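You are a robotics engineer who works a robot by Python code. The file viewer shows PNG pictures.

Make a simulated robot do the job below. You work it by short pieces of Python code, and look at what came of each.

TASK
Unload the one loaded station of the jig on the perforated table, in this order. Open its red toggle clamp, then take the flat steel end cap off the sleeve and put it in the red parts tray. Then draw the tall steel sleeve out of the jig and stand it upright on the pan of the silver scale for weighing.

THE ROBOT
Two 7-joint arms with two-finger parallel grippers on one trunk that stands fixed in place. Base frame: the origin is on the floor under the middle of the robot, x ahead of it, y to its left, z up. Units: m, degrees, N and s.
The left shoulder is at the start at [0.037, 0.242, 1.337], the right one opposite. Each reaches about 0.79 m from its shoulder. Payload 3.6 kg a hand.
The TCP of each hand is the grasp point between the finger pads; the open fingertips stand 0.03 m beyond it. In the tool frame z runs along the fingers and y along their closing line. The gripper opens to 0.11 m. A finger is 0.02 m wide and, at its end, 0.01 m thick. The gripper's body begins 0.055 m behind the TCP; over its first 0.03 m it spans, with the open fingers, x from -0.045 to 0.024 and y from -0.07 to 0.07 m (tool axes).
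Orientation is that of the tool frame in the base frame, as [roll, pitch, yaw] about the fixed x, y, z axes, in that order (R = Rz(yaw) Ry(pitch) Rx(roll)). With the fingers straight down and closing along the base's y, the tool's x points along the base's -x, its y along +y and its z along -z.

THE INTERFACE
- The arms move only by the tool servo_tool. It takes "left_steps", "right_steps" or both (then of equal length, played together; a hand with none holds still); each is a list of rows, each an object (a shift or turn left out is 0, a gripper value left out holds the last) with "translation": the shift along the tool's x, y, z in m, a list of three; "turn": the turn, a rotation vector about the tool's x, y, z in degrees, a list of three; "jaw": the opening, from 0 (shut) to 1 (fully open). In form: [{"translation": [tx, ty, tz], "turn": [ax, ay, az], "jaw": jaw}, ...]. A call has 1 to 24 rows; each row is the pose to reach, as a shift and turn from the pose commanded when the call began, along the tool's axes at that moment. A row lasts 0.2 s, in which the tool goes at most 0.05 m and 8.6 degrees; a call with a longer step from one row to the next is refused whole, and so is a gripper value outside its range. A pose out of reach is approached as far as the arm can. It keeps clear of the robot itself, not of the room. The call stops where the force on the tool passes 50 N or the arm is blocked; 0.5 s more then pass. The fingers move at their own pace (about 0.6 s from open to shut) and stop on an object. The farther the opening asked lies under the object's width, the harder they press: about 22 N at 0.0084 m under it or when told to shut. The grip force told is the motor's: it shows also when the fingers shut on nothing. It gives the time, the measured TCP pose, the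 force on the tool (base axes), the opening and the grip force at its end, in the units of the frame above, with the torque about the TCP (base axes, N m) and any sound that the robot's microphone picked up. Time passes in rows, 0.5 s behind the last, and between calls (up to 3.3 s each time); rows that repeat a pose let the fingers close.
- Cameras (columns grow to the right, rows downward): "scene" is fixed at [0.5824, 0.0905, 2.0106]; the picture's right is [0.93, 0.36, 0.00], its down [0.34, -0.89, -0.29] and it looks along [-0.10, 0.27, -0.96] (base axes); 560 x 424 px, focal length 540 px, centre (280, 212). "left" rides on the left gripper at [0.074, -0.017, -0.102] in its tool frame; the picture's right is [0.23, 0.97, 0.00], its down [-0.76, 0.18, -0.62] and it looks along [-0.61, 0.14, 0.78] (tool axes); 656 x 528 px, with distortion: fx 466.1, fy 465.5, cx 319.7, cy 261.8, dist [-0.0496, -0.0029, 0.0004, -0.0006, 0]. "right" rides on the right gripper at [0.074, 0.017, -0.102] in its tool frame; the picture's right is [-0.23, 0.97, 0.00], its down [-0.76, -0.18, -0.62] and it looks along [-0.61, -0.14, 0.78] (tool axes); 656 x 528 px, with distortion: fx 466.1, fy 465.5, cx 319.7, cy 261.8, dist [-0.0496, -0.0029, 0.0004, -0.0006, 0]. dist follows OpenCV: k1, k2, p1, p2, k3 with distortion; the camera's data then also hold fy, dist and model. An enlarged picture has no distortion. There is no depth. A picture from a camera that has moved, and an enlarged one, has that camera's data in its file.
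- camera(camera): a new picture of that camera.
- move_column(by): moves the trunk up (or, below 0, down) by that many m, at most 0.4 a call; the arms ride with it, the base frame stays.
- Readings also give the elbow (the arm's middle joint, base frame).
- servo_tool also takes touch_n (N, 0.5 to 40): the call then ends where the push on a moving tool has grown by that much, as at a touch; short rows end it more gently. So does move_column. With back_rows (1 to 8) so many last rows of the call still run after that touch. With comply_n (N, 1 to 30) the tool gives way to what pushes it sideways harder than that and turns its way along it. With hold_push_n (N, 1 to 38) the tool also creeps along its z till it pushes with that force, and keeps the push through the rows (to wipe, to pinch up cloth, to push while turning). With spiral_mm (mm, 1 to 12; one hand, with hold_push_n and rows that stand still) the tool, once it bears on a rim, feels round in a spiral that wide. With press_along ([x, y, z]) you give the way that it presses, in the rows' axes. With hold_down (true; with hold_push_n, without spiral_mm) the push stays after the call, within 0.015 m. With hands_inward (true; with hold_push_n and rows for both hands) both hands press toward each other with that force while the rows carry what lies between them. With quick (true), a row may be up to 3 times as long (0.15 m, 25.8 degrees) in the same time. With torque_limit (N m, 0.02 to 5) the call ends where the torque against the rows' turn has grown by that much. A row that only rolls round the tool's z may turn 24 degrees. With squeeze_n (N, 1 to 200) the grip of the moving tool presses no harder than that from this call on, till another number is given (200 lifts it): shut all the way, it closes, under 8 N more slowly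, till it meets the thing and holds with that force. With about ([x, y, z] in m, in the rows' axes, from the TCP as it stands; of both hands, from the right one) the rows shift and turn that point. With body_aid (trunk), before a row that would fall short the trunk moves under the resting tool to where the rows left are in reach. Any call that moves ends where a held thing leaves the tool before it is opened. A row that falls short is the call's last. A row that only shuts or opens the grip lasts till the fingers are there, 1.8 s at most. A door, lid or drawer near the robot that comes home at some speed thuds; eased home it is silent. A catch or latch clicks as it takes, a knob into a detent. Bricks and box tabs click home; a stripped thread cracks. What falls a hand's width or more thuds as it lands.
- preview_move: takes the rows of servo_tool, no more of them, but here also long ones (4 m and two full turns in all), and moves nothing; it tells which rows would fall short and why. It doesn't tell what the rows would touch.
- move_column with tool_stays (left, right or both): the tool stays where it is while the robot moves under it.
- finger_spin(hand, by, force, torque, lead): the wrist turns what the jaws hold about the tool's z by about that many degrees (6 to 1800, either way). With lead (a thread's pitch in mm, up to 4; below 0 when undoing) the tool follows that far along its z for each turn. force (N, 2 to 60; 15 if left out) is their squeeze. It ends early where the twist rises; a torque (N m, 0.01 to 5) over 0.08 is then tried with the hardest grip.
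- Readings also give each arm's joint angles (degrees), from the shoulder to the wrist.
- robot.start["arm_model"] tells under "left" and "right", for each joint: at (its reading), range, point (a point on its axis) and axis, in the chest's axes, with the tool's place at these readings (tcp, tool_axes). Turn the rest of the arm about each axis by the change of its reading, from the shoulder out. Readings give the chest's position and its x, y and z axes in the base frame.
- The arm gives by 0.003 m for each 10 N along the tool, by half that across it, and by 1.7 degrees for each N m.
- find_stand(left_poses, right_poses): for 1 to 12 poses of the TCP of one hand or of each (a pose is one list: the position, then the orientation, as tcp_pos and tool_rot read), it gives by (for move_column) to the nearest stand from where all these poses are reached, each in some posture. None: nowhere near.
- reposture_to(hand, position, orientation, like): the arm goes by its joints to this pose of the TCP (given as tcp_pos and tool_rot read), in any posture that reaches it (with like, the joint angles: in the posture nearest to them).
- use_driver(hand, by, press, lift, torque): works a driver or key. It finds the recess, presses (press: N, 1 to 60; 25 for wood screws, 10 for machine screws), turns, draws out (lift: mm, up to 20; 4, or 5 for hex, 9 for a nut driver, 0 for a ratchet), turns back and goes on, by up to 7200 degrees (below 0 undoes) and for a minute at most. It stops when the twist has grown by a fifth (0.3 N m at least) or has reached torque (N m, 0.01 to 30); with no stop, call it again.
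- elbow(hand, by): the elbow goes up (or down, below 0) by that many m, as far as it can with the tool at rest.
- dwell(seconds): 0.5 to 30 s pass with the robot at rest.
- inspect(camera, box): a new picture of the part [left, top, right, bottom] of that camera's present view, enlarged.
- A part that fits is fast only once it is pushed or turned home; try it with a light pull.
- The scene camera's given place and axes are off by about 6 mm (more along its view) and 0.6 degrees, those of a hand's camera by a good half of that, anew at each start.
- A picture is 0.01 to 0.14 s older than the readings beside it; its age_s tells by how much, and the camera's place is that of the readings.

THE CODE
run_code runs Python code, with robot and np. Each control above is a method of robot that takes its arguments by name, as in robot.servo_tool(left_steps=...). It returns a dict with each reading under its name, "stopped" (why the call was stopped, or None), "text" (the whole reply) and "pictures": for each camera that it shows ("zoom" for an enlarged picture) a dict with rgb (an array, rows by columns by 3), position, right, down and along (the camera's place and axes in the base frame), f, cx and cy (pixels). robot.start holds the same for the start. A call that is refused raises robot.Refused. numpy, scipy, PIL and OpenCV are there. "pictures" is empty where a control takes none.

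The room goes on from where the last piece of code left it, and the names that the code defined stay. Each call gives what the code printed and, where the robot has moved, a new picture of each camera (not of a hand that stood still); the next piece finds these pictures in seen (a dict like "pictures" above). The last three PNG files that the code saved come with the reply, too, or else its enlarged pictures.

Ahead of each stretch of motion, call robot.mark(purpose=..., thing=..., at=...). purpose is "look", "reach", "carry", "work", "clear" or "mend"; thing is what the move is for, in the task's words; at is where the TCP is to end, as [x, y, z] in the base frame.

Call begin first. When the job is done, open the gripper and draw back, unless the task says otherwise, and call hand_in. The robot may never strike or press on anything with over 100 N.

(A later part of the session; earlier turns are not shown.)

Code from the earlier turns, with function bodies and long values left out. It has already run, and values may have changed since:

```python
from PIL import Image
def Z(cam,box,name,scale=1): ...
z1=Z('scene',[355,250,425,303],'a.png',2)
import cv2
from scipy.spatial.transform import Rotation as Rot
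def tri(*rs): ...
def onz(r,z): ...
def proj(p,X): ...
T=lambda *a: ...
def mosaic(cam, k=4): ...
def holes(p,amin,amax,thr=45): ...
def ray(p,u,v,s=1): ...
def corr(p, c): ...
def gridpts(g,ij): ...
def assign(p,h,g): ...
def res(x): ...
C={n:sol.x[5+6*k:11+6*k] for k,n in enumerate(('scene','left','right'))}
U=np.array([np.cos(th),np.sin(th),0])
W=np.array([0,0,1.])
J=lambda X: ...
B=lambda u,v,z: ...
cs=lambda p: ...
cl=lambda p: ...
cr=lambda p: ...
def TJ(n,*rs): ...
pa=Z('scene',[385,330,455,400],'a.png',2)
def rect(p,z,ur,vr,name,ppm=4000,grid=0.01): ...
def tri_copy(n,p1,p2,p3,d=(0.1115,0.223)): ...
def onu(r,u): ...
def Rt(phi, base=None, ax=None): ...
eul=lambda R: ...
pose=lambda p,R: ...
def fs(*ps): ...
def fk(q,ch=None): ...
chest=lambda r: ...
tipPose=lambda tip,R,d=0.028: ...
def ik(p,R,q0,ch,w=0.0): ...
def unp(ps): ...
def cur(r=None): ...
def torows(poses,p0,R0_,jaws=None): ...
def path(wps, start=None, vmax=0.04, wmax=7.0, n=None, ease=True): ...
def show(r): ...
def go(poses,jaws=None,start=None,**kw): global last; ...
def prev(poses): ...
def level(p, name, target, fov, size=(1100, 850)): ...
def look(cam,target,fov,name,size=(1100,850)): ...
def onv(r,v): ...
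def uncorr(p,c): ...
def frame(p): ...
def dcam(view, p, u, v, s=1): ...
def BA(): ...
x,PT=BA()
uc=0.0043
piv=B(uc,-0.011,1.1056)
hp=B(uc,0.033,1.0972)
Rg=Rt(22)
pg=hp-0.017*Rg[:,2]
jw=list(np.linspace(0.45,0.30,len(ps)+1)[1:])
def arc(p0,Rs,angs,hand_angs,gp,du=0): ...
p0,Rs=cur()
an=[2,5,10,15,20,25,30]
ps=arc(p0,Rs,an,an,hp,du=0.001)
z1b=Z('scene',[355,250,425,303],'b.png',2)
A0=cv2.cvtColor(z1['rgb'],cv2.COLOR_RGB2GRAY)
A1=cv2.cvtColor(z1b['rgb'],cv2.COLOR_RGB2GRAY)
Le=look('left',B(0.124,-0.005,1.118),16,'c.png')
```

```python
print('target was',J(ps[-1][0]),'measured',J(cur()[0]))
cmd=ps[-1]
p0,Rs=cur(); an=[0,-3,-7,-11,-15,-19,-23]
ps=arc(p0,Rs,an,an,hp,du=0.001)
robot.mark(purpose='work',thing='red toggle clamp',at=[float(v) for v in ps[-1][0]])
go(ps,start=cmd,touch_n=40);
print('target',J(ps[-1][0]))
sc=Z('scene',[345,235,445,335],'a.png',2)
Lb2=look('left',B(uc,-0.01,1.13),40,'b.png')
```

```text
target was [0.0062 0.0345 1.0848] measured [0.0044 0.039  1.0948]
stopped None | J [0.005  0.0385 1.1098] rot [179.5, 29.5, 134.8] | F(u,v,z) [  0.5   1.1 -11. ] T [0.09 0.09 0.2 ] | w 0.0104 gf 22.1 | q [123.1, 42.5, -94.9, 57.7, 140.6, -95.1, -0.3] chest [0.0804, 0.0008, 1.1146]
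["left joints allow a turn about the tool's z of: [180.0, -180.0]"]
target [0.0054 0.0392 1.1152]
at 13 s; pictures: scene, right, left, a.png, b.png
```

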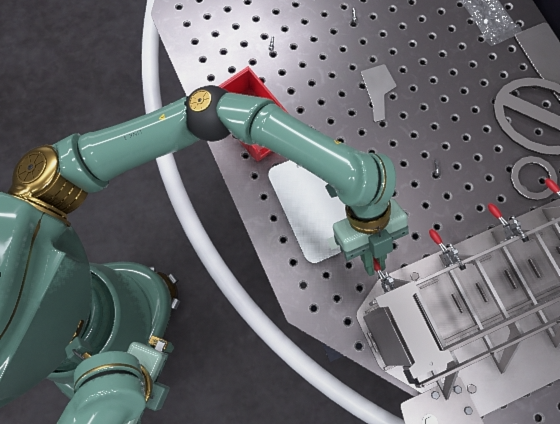

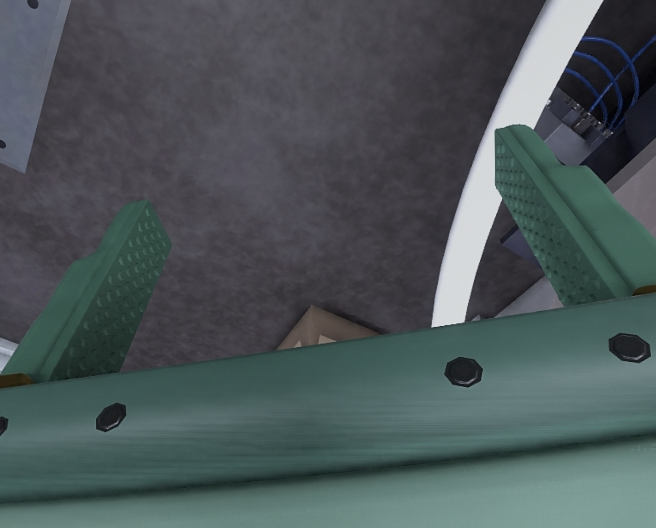

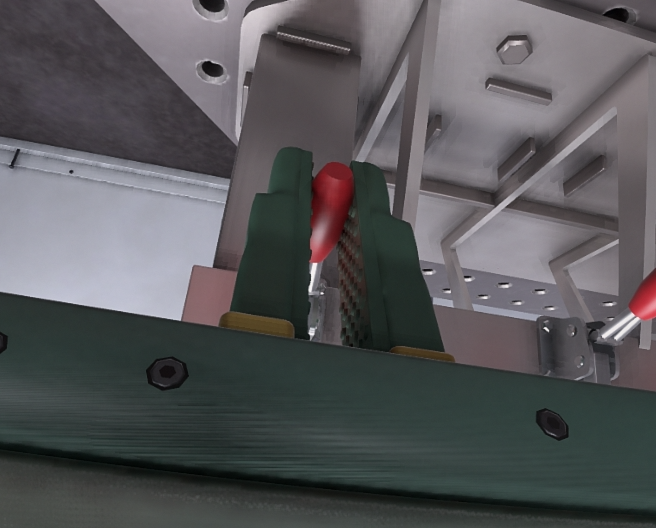

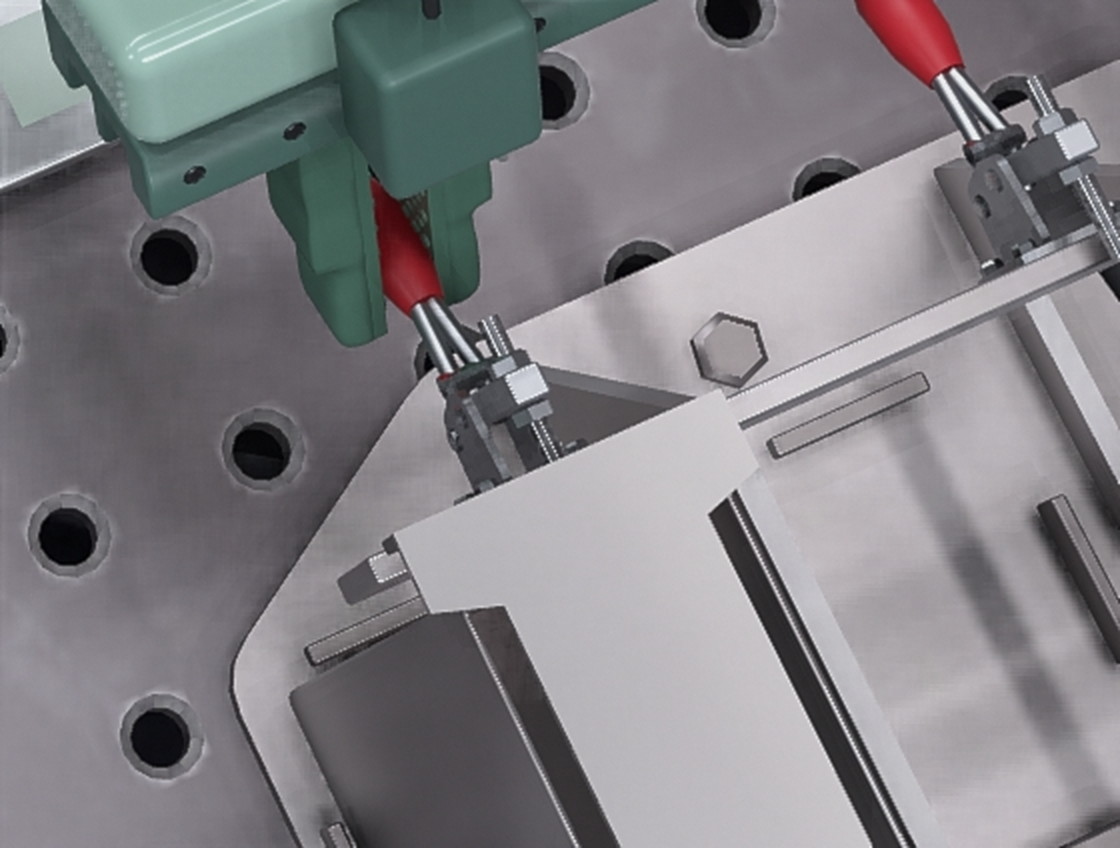

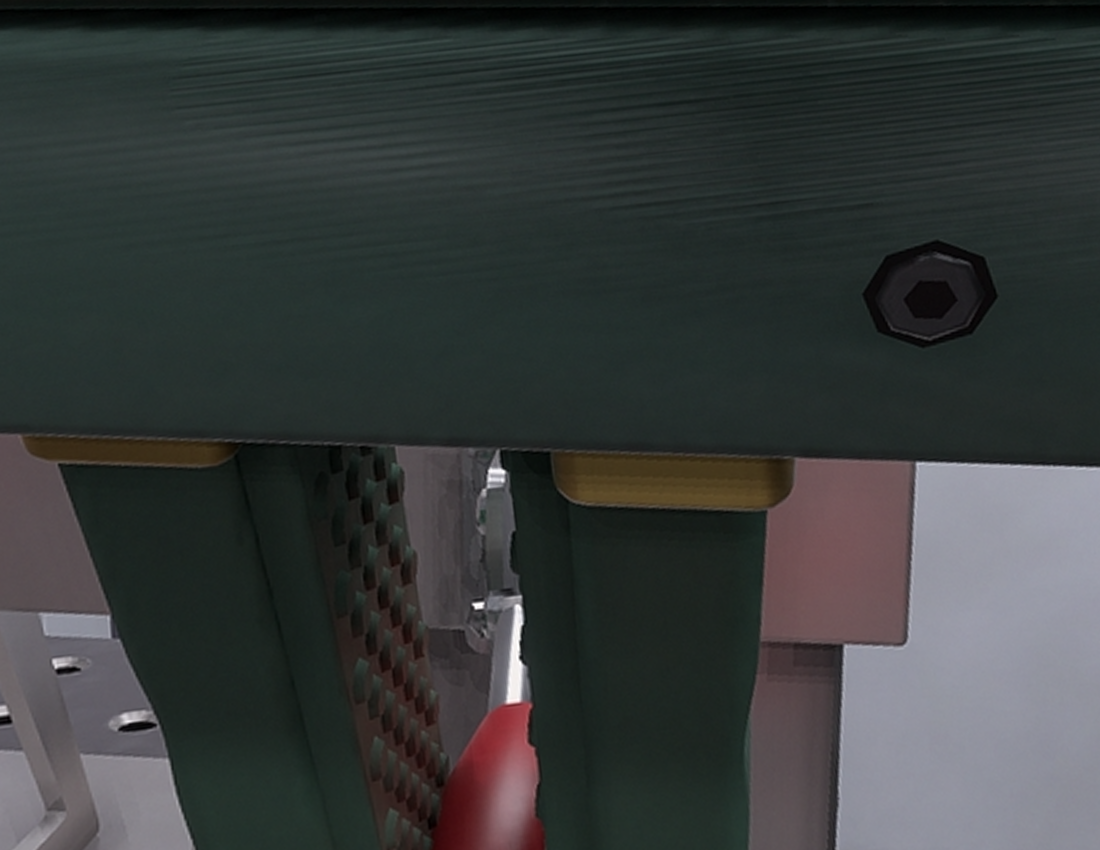

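```python
cmd=ps[-1]; p0,Rs=cur()
Rp=Rt(22); tipc=B(0.005,0.0404,1.1018)
pp=tipc-0.036*Rp[:,2]
ps=[(p0,Rs)]+path([(pp,Rp)],vmax=0.012,wmax=4)
ps+= [ps[-1]]
robot.mark(purpose='mend',thing='red toggle clamp',at=[float(v) for v in pp])
go(ps,jaws=[0.2]*(len(ps)-1)+[0.0],start=cmd)
print('target',J(pp))
Lb2=look('left',B(uc,0.035,1.10),25,'b.png')
```

```text
stopped None | J [0.0023 0.0554 1.1357] rot [179.7, 22.1, 134.0] | F(u,v,z) [ 0.3 -0.4  0.4] T [-0.01 -0.03 -0.02] | w 0.0 gf 16.3 | q [126.9, 37.9, -96.9, 49.7, 146.3, -109.0, 3.2] chest [0.0798, -0.0, 1.1159]
["left joints allow a turn about the tool's z of: [190.0, -180.0]"]
target [0.005  0.0539 1.1352]
at 15 s; pictures: scene, left, b.png
```

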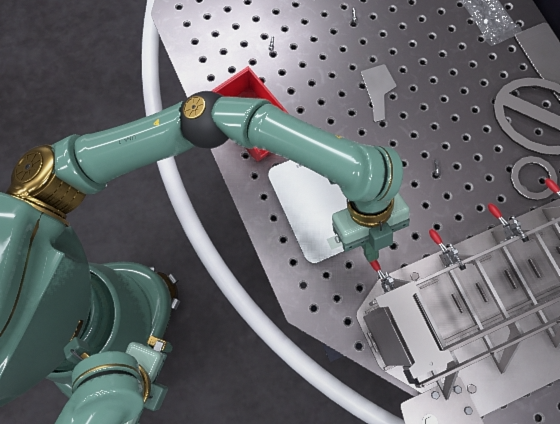

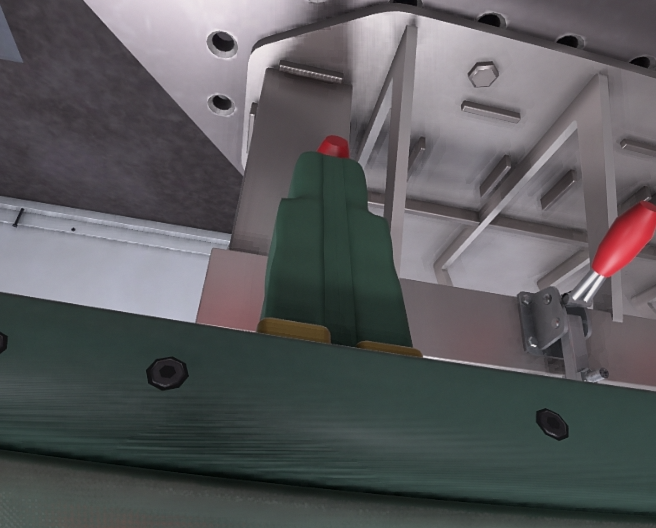

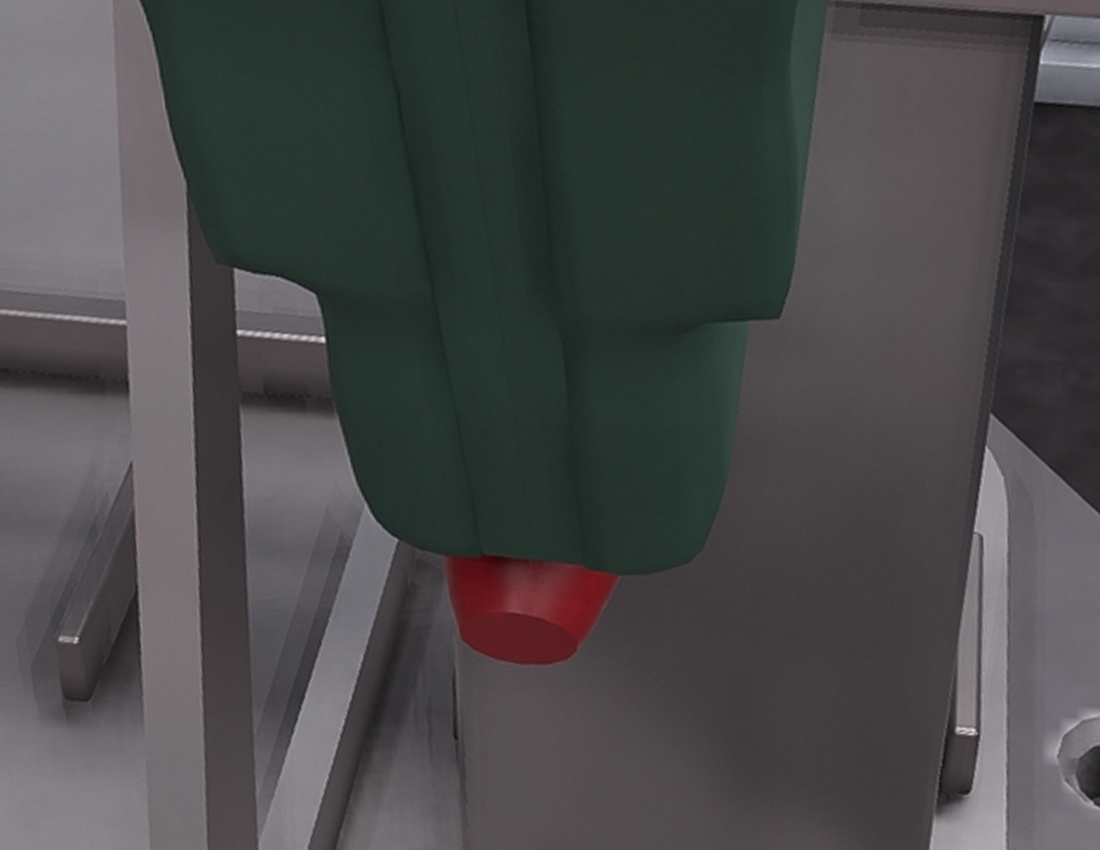

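```python
p0,Rs=cur(); pc_=tipc-0.03*Rp[:,2]
an=np.array([0,5,10,15,20,25,30,35,40])
ps=arc(pc_,Rp,an,an*0.6,tipc)
robot.mark(purpose='work',thing='red toggle clamp',at=[float(v) for v in ps[-1][0]])
go(ps,touch_n=38)
print('target',J(ps[-1][0]))
sc=Z('scene',[345,235,445,335],'a.png',2)
Lb2=look('left',B(uc,0.0,1.10),45,'b.png')
```

```text
stopped None | J [0.0065 0.0464 1.091 ] rot [-179.6, 45.8, 135.0] | F(u,v,z) [-0.4  2.7  0. ] T [-0.03  0.01 -0.03] | w 0.0 gf 16.6 | q [114.2, 54.3, -86.8, 70.8, 135.7, -75.2, -9.8] chest [0.0793, 0.0002, 1.1159]
["left joints allow a turn about the tool's z of: [170.0, -200.0]"]
target [0.005  0.0475 1.0905]
at 17 s; pictures: scene, left, a.png, b.png
```

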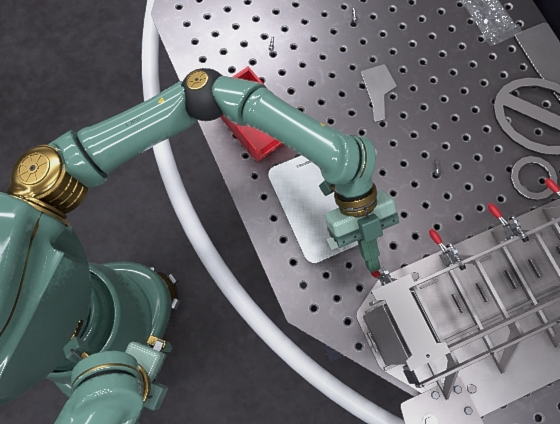

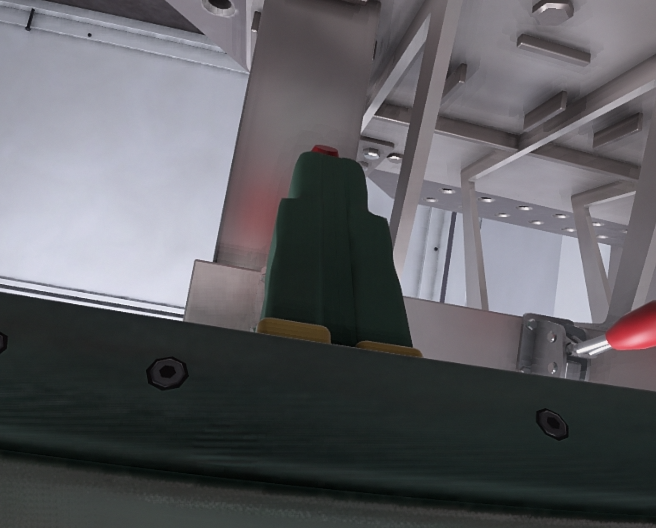

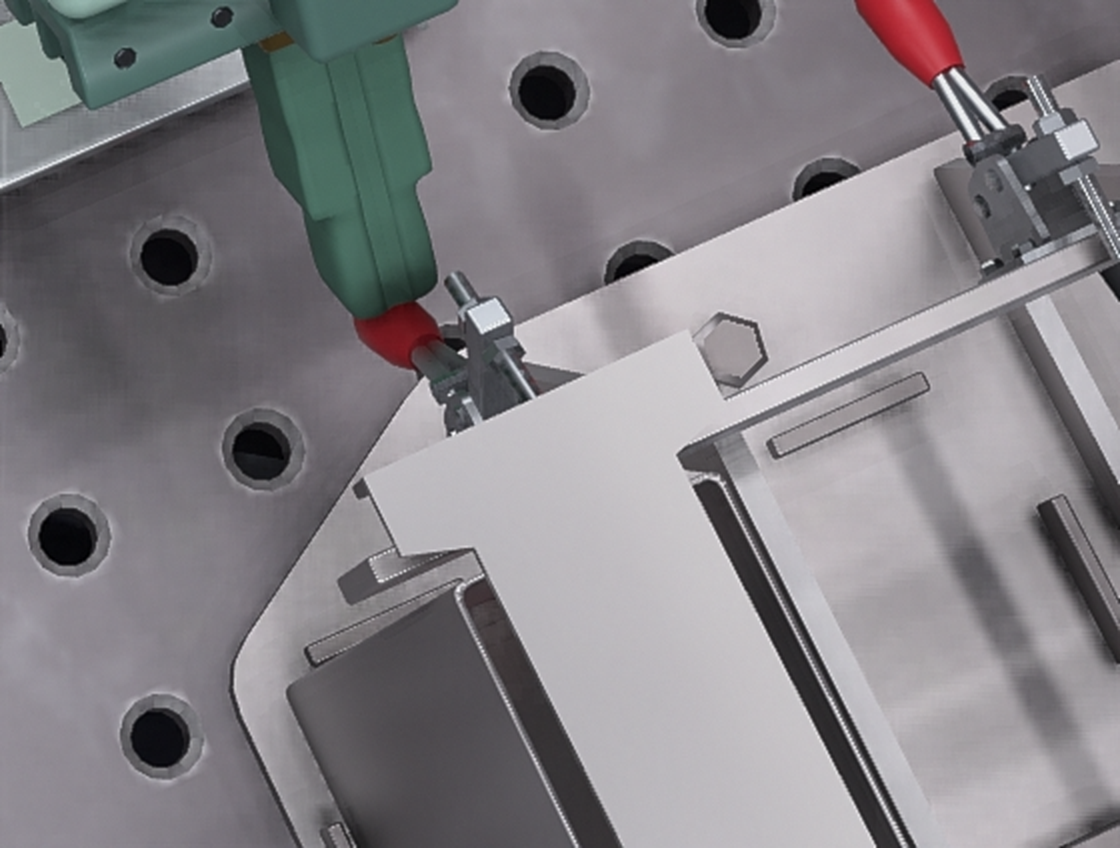

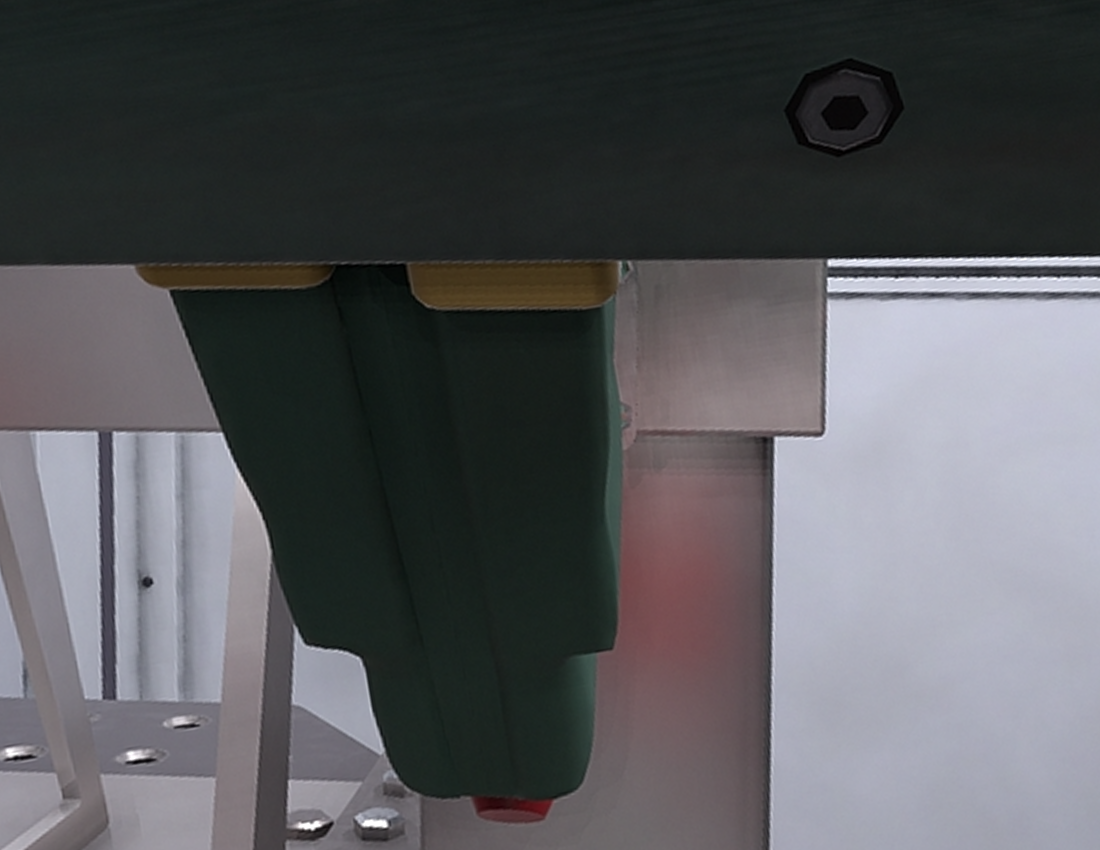

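```python
za=Z('scene',[355,250,425,303],'a.png',2)
zb=Z('scene',[385,330,455,400],'b.png',2)
zc=Z('scene',[350,265,450,400],'c.png',2)
rect(cs(zc),1.1664,(-0.07,0.07),(-0.18,0.04),'c.png',4500)
for n,uv in {'arm top':(505,345)}.items(): pass
Za=cs(za)
```

```text
at 17 s; pictures: a.png, b.png, c.png
```

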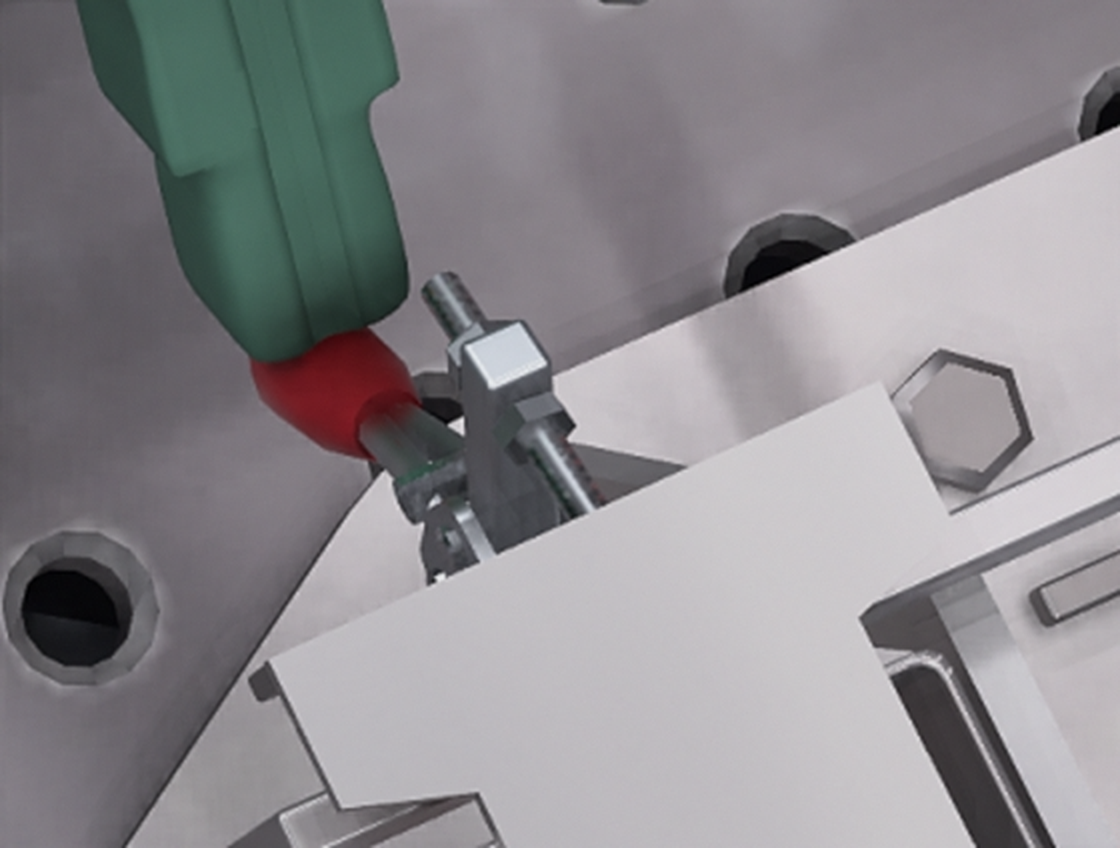

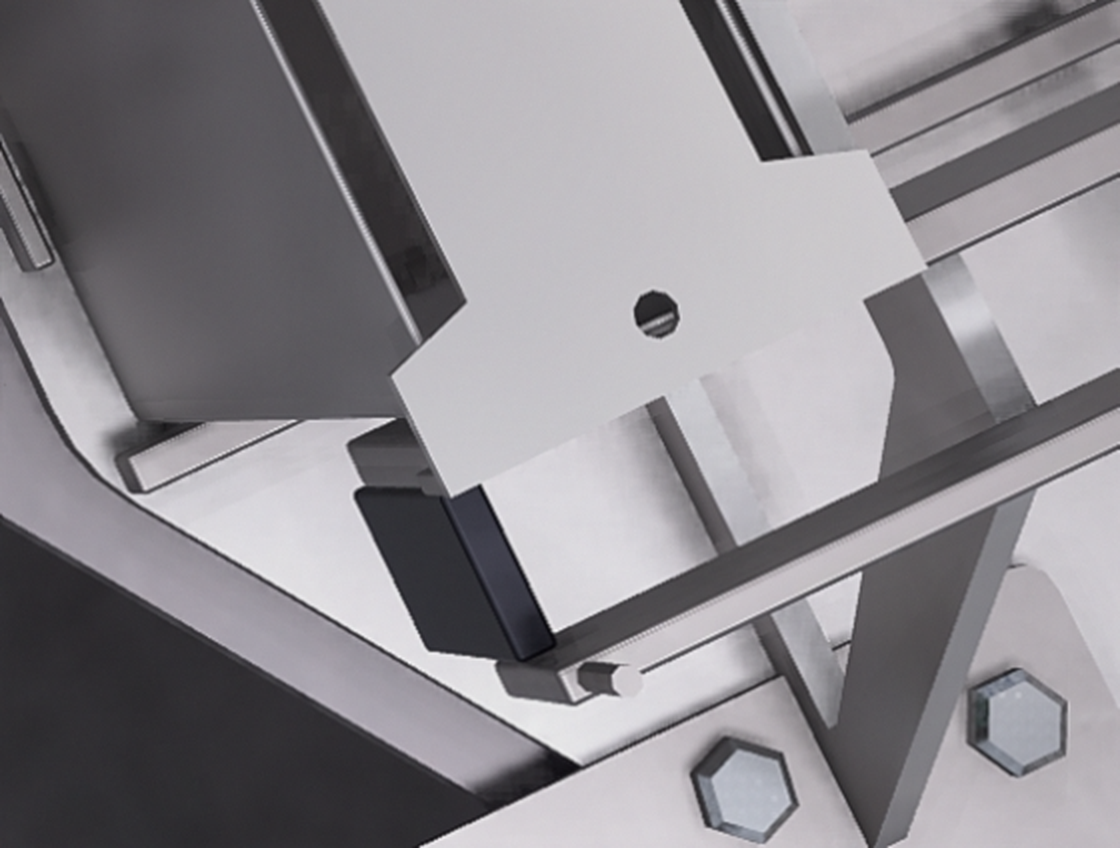

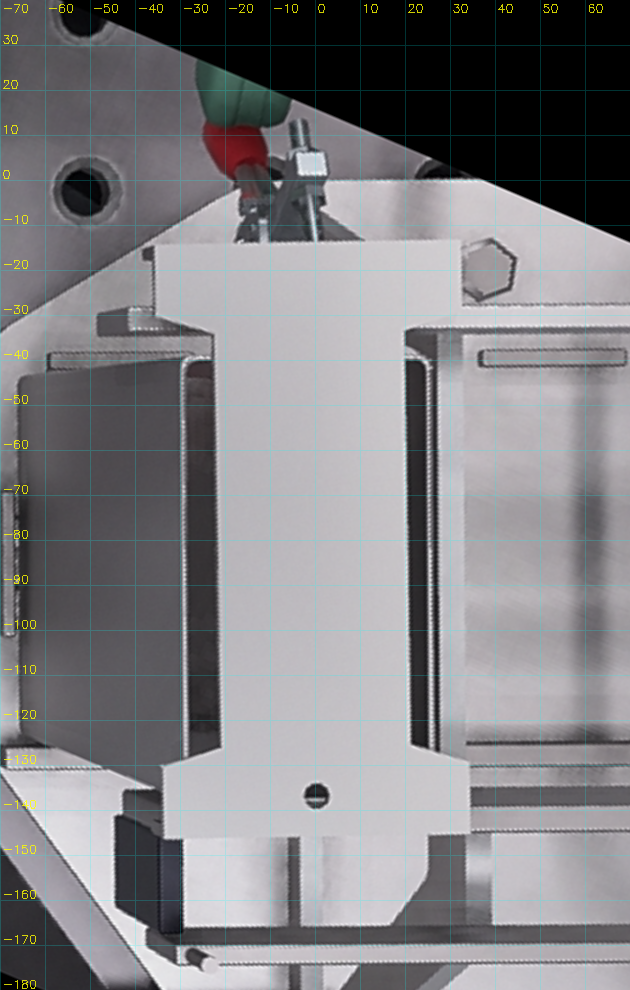

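```python
Z1n=cs(z1)
def ang(pt,pv): return np.degrees(np.arctan2(pt[2]-pv[1],pt[1]-pv[0])),np.hypot(pt[2]-pv[1],pt[1]-pv[0])
for n,a0,a1,pv in(('red base',(388,335),(388,422),(-0.011,1.1056)),('arm top',(578,482),(505,353),(-0.008,1.1185)),('spindle end',(505,362),(440,283),(-0.008,1.1185))):
    q0_=onu(ray(Z1n,*a0,2),0.0043); q1_=onu(ray(Za,*a1,2),0.0043); print(n,q0_,q1_,ang(q0_,pv),ang(q1_,pv))
Zb=cs(zb); A2=cs(pa)
for n,p,uv in(('near -u',Za,(270,660)),('near +u',Za,(880,380)),('near -u old',Z1n,(326,766)),('near +u old',Z1n,(942,492)),('far -u',Zb,(450,497)),('far +u',Zb,(928,268)),('far -u old',A2,(486,589)),('far +u old',A2,(966,364))):
    print(n,J(onz(ray(p,*uv,2),1.1664)))
```

```text
red base [0.0043 0.0153 1.1049] [0.0043 0.0081 1.0878] (np.float64(-1.4987235005155817), np.float64(0.02627570952459068)) (np.float64(-42.91815376359474), np.float64(0.026142643263468435))
arm top [ 0.0043 -0.0095  1.1503] [0.0043 0.0054 1.1465] (np.float64(92.75843249463865), np.float64(0.031874789929866025)) (np.float64(64.37738862496991), np.float64(0.031075613528225018))
spindle end [0.0043 0.0047 1.1449] [0.0043 0.0155 1.1349] (np.float64(64.272371876289), np.float64(0.029326267187805507)) (np.float64(34.971564714820445), np.float64(0.028695489426265736))
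near -u [-0.0356 -0.0144  1.1664]
near +u [ 0.0324 -0.0131  1.1664]
near -u old [-0.0351 -0.0259  1.1664]
near +u old [ 0.0329 -0.0255  1.1664]
far -u [-0.0337 -0.1463  1.1664]
far +u [ 0.0345 -0.1452  1.1664]
far -u old [-0.0345 -0.1579  1.1664]
far +u old [ 0.0334 -0.1574  1.1664]
at 17 s; pictures: none, as the robot has not moved
```

```python
an=np.array([43,46,49,52,55,58,61]); ha=24+(an-40)*0.9
ps=arc(pc_,Rp,an,ha,tipc)
robot.mark(purpose='work',thing='red toggle clamp',at=[float(v) for v in ps[-1][0]])
go(ps,touch_n=7)
print('target',J(ps[-1][0]))
za=Z('scene',[355,250,425,303],'a.png',2); Za=cs(za)
zc=Z('scene',[350,265,450,400],'c.png',2)
rect(cs(zc),1.1664,(-0.07,0.07),(-0.18,0.04),'c.png',4500)
```

```text
stopped stopped in row 5 (left hand): the force on the tool changed by as much as was asked; the commanded pose now lies on the row's line, as far along as the tool got | J [0.005  0.0456 1.0811] rot [-179.9, 56.0, 134.7] | F(u,v,z) [-0.5  6.   0. ] T [ 0.03  0.01 -0.03] | w 0.0 gf 16.8 | q [107.1, 58.9, -83.1, 76.3, 135.6, -61.3, -18.9] chest [0.0773, 0.0014, 1.1171]
["left joints allow a turn about the tool's z of: [160.0, -210.0]", "stopped in row 5 (left hand): the force on the tool changed by as much as was asked; the commanded pose now lies on the row's line, as far along as the tool got"]
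target [0.005  0.0378 1.0715]
at 19 s; pictures: scene, left, a.png, c.png
```

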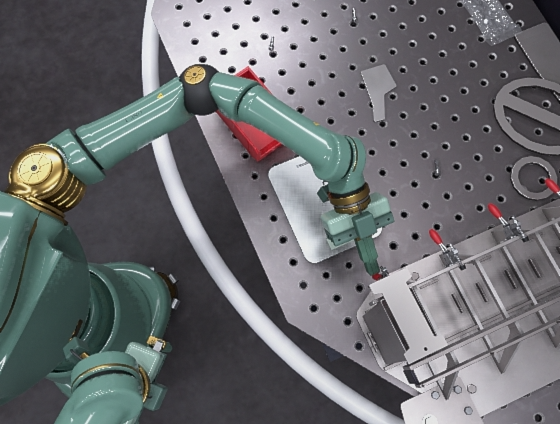

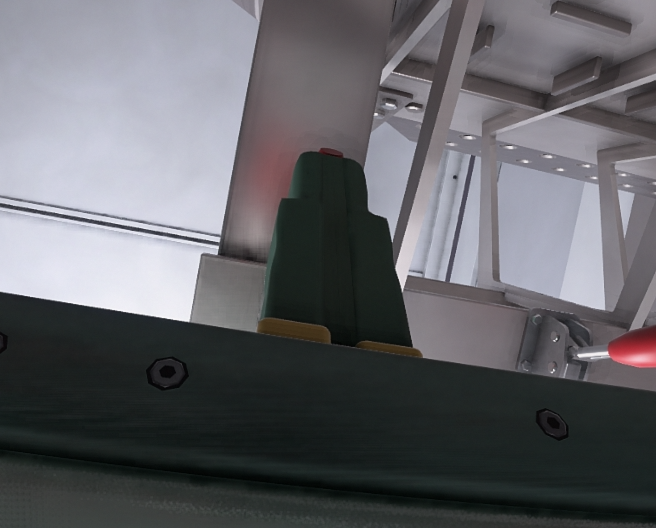

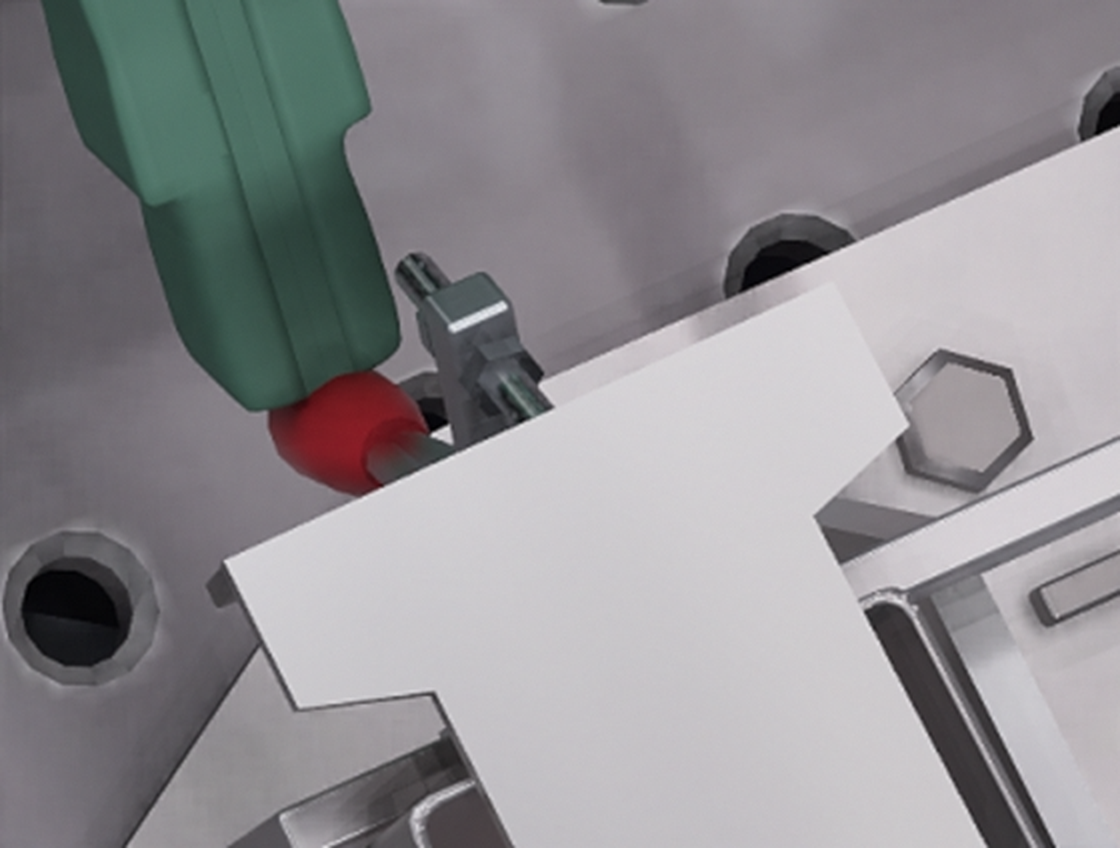

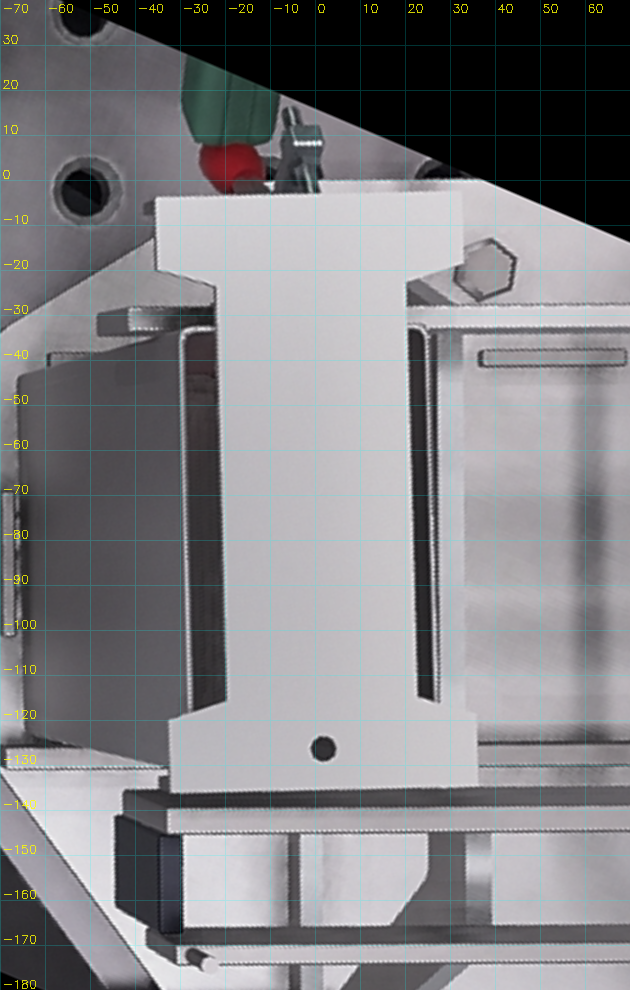

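```python
for n,a1,pv in(('red base',(400,462),(-0.011,1.1056)),('arm top',(470,303),(-0.008,1.1185)),('spindle end',(413,266),(-0.008,1.1185))):
    q1_=onu(ray(Za,*a1,2),0.0043); print(n,q1_,ang(q1_,pv))
def TP(u,v,z,R,d=0.03): return (B(u,v,z)-d*R[:,2],R)
R48=Rt(48)
wp=[TP(0.004,0.042,1.078,Rt(54)),TP(0.002,0.046,1.13,Rt(51)),TP(-0.001,0.032,1.185,R48)]
ps=path(wp,vmax=0.022,wmax=4); prev(ps)
robot.mark(purpose='mend',thing='flat steel end cap',at=[float(v) for v in ps[-1][0]])
go(ps,jaws=[0]+list(np.linspace(0.1,0.85,len(ps)-1)))
za=Z('scene',[355,250,425,303],'a.png',2); Za=cs(za)
zc=Z('scene',[350,265,450,400],'c.png',2)
rect(cs(zc),1.1664,(-0.07,0.07),(-0.18,0.04),'c.png',4500)
Lf=look('left',B(0,-0.01,1.14),40,'b.png')
```

```text
red base [0.0043 0.0039 1.0848] (np.float64(-54.338992491743646), np.float64(0.02560284139768662))
arm top [0.0043 0.0118 1.1425] (np.float64(50.549306265099325), np.float64(0.031139411667033982))
spindle end [0.0043 0.0189 1.1278] (np.float64(19.10822442795339), np.float64(0.028416617880295945))
8 every row is in reach
stopped None | J [-0.0019  0.0534  1.2049] rot [179.5, 48.9, 133.6] | F(u,v,z) [0.1 0.3 0. ] T [ 0.04 -0.01  0.02] | w 0.0939 gf 0.0 | q [122.4, 50.1, -82.4, 62.8, 141.3, -87.7, -4.1] chest [0.077, 0.0006, 1.1245]
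["left joints allow a turn about the tool's z of: [180.0, -190.0]"]
at 21 s; pictures: scene, left, a.png, c.png, b.png
```

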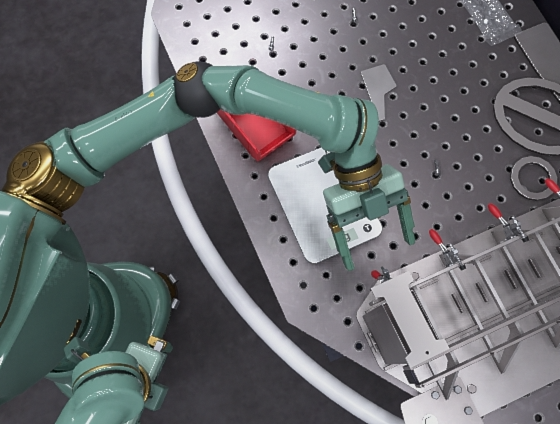

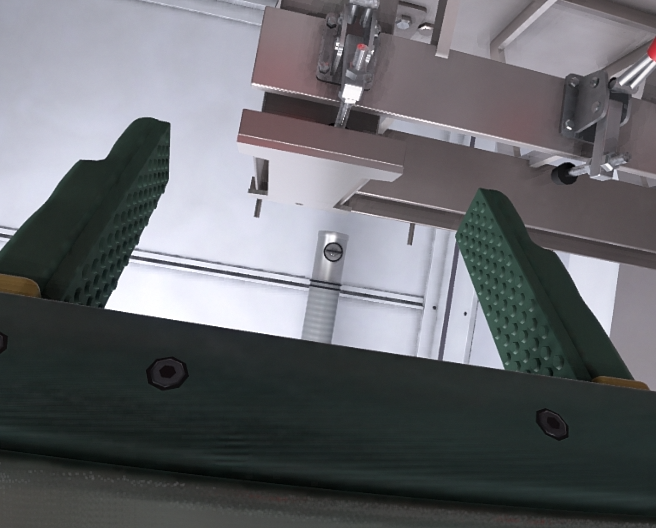

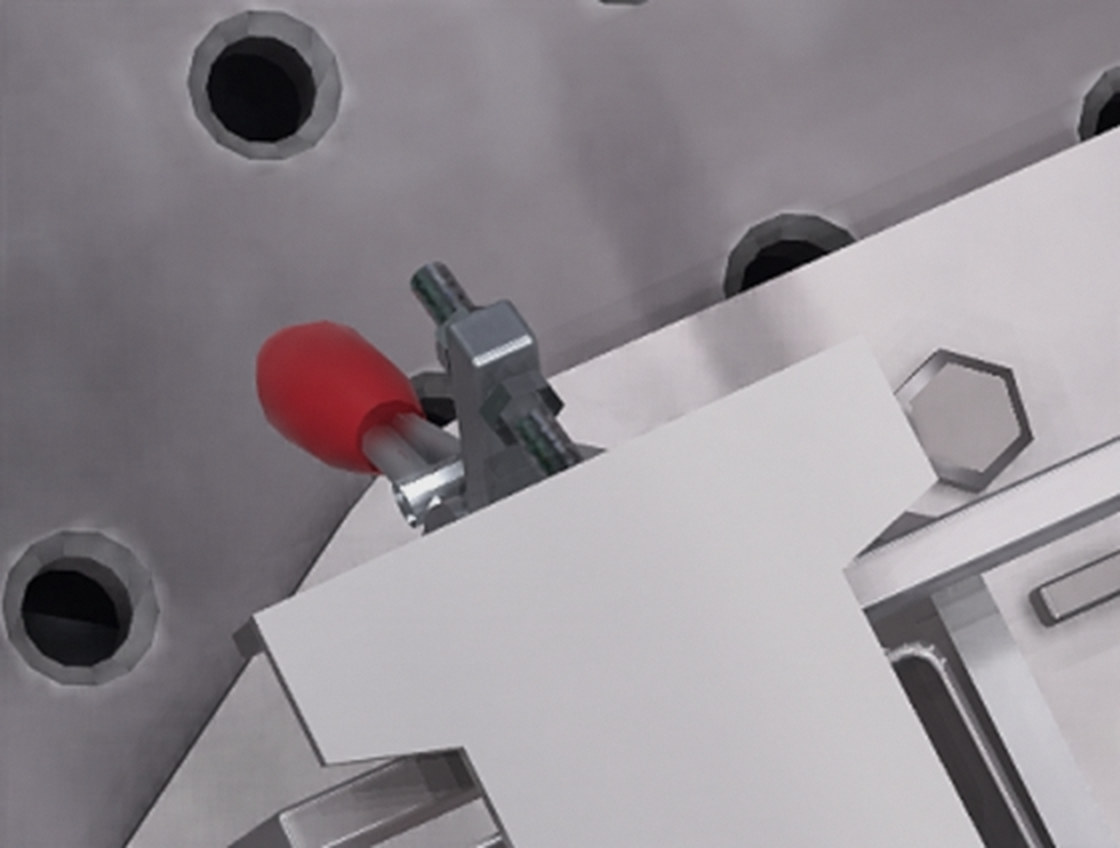

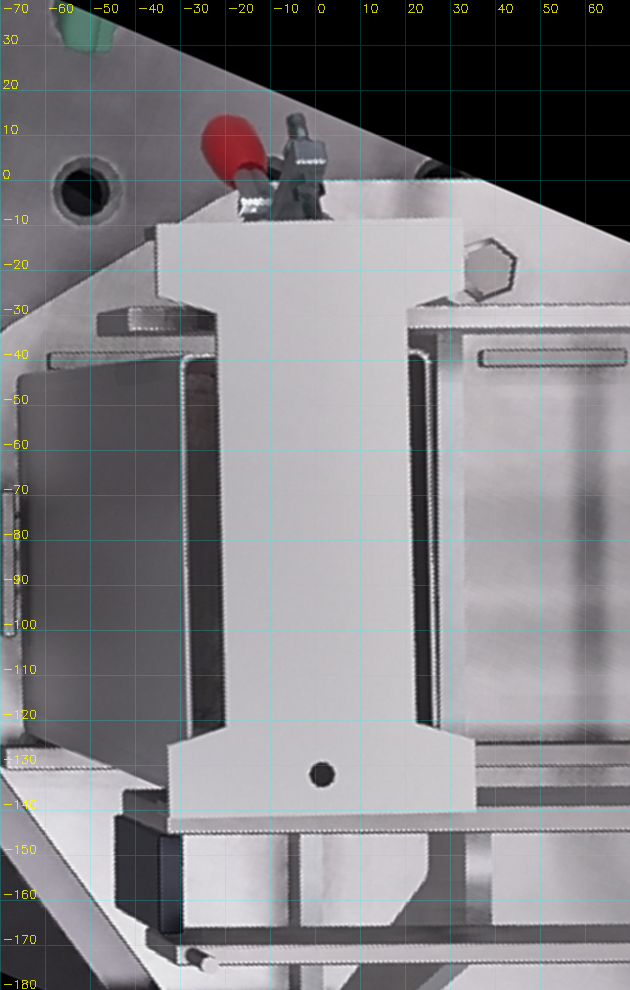

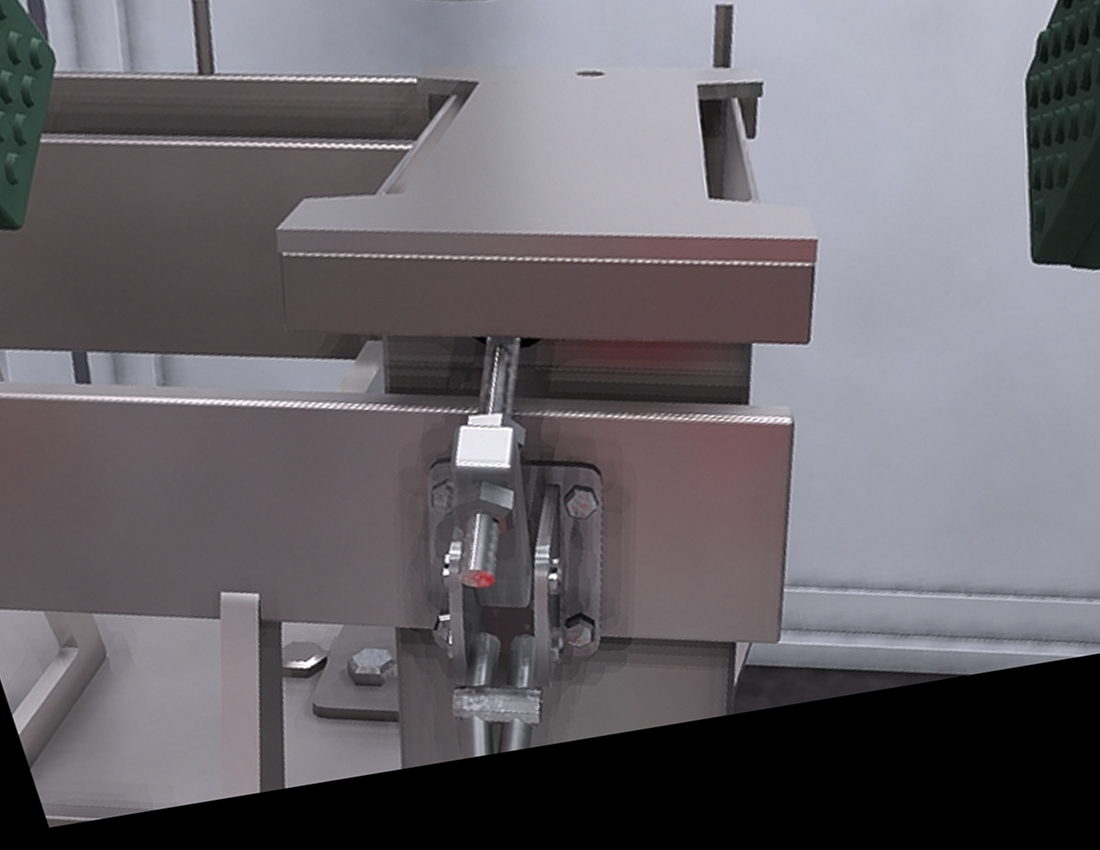

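```python
c1=TJ('near +u',ray(Lf,277,231),ray(Za,863,337,2))
c2=TJ('near -u',ray(Lf,817,240),ray(Za,255,613,2))
TJ('ear +u',ray(Lf,304,200),ray(Za,937,481,2))
TJ('ear -u',ray(Lf,806,208),ray(Za,323,762,2))
TJ('waist -u',ray(Lf,707,198),ray(Za,463,746,2))
TJ('arm top',ray(Lf,484,445),ray(Za,490,330,2))
print(onv(ray(Lf,808,343),J(c2)[1]), onv(ray(Lf,790,418),-0.028), onv(ray(Lf,300,146),-0.140))
p0,Rs=cur()
print('finger corners pred',[J(p0+Rs@np.array([0.0095,s*0.0479,0.03])) for s in (1,-1)])
print(proj(Lf,np.array([p0+Rs@np.array([0.0095,s*0.0479,0.03]) for s in (1,-1)])))
```

```text
near +u [0.73   0.3077 1.1658] J [ 0.0339 -0.0084  1.1658] [0.0009, 0.0009]
near -u [0.6825 0.2591 1.166 ] J [-0.0341 -0.0097  1.166 ] [0.0007, 0.0007]
ear +u [0.7413 0.2967 1.1659] J [ 0.0342 -0.0241  1.1659] [0.001, 0.001]
ear -u [0.6936 0.2479 1.166 ] J [-0.034  -0.0256  1.166 ] [0.001, 0.001]
waist -u [0.7058 0.2544 1.1661] J [-0.0208 -0.0295  1.1661] [0.001, 0.001]
arm top [0.698  0.2997 1.1444] J [0.0054 0.0084 1.1444] [0.0009, 0.0009]
[-0.0332 -0.0097  1.1527] [-0.0329 -0.028   1.1349] [ 0.0659 -0.14    1.1486]
finger corners pred [array([0.046 , 0.0366, 1.1783]), array([-0.0498,  0.0375,  1.1777])]
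[[  35.4762  226.1481]
 [1041.7045  259.9174]]
at 21 s; pictures: none, as the robot has not moved
```

```python
Ry=lambda R,d: Rot.from_rotvec(W*np.radians(d)).as_matrix()@R
Re=Ry(R48,1.0)
ps=path([TP(0.0,-0.024,1.152,Re)],vmax=0.016,wmax=4)
n=len(ps)
ps+=[ps[-1],ps[-1]]+[TP(0.0,-0.024,1.152+dz,Re) for dz in (0.003,0.008,0.013)]
robot.mark(purpose='mend',thing='flat steel end cap',at=[float(v) for v in ps[-1][0]])
go(ps,jaws=list(np.linspace(0.85,0.78,n))+[0.0]*5)
za=Z('scene',[355,250,425,303],'a.png',2); Za=cs(za)
zc=Z('scene',[350,265,450,400],'c.png',2)
rect(cs(zc),1.1664,(-0.07,0.07),(-0.18,0.04),'c.png',4500)
Lf=look('left',B(0,-0.01,1.145),45,'b.png')
```

```text
stopped None | J [-0.001  -0.0002  1.1848] rot [-179.6, 47.9, 135.9] | F(u,v,z) [-0.7 -1.1 -2.6] T [ 0.12 -0.01 -0.07] | w 0.0677 gf 22.1 | q [119.5, 41.5, -82.2, 55.1, 137.3, -84.3, -4.5] chest [0.0767, 0.0005, 1.1246]
["left joints allow a turn about the tool's z of: [180.0, -190.0]"]
at 24 s; pictures: scene, left, a.png, c.png, b.png
```

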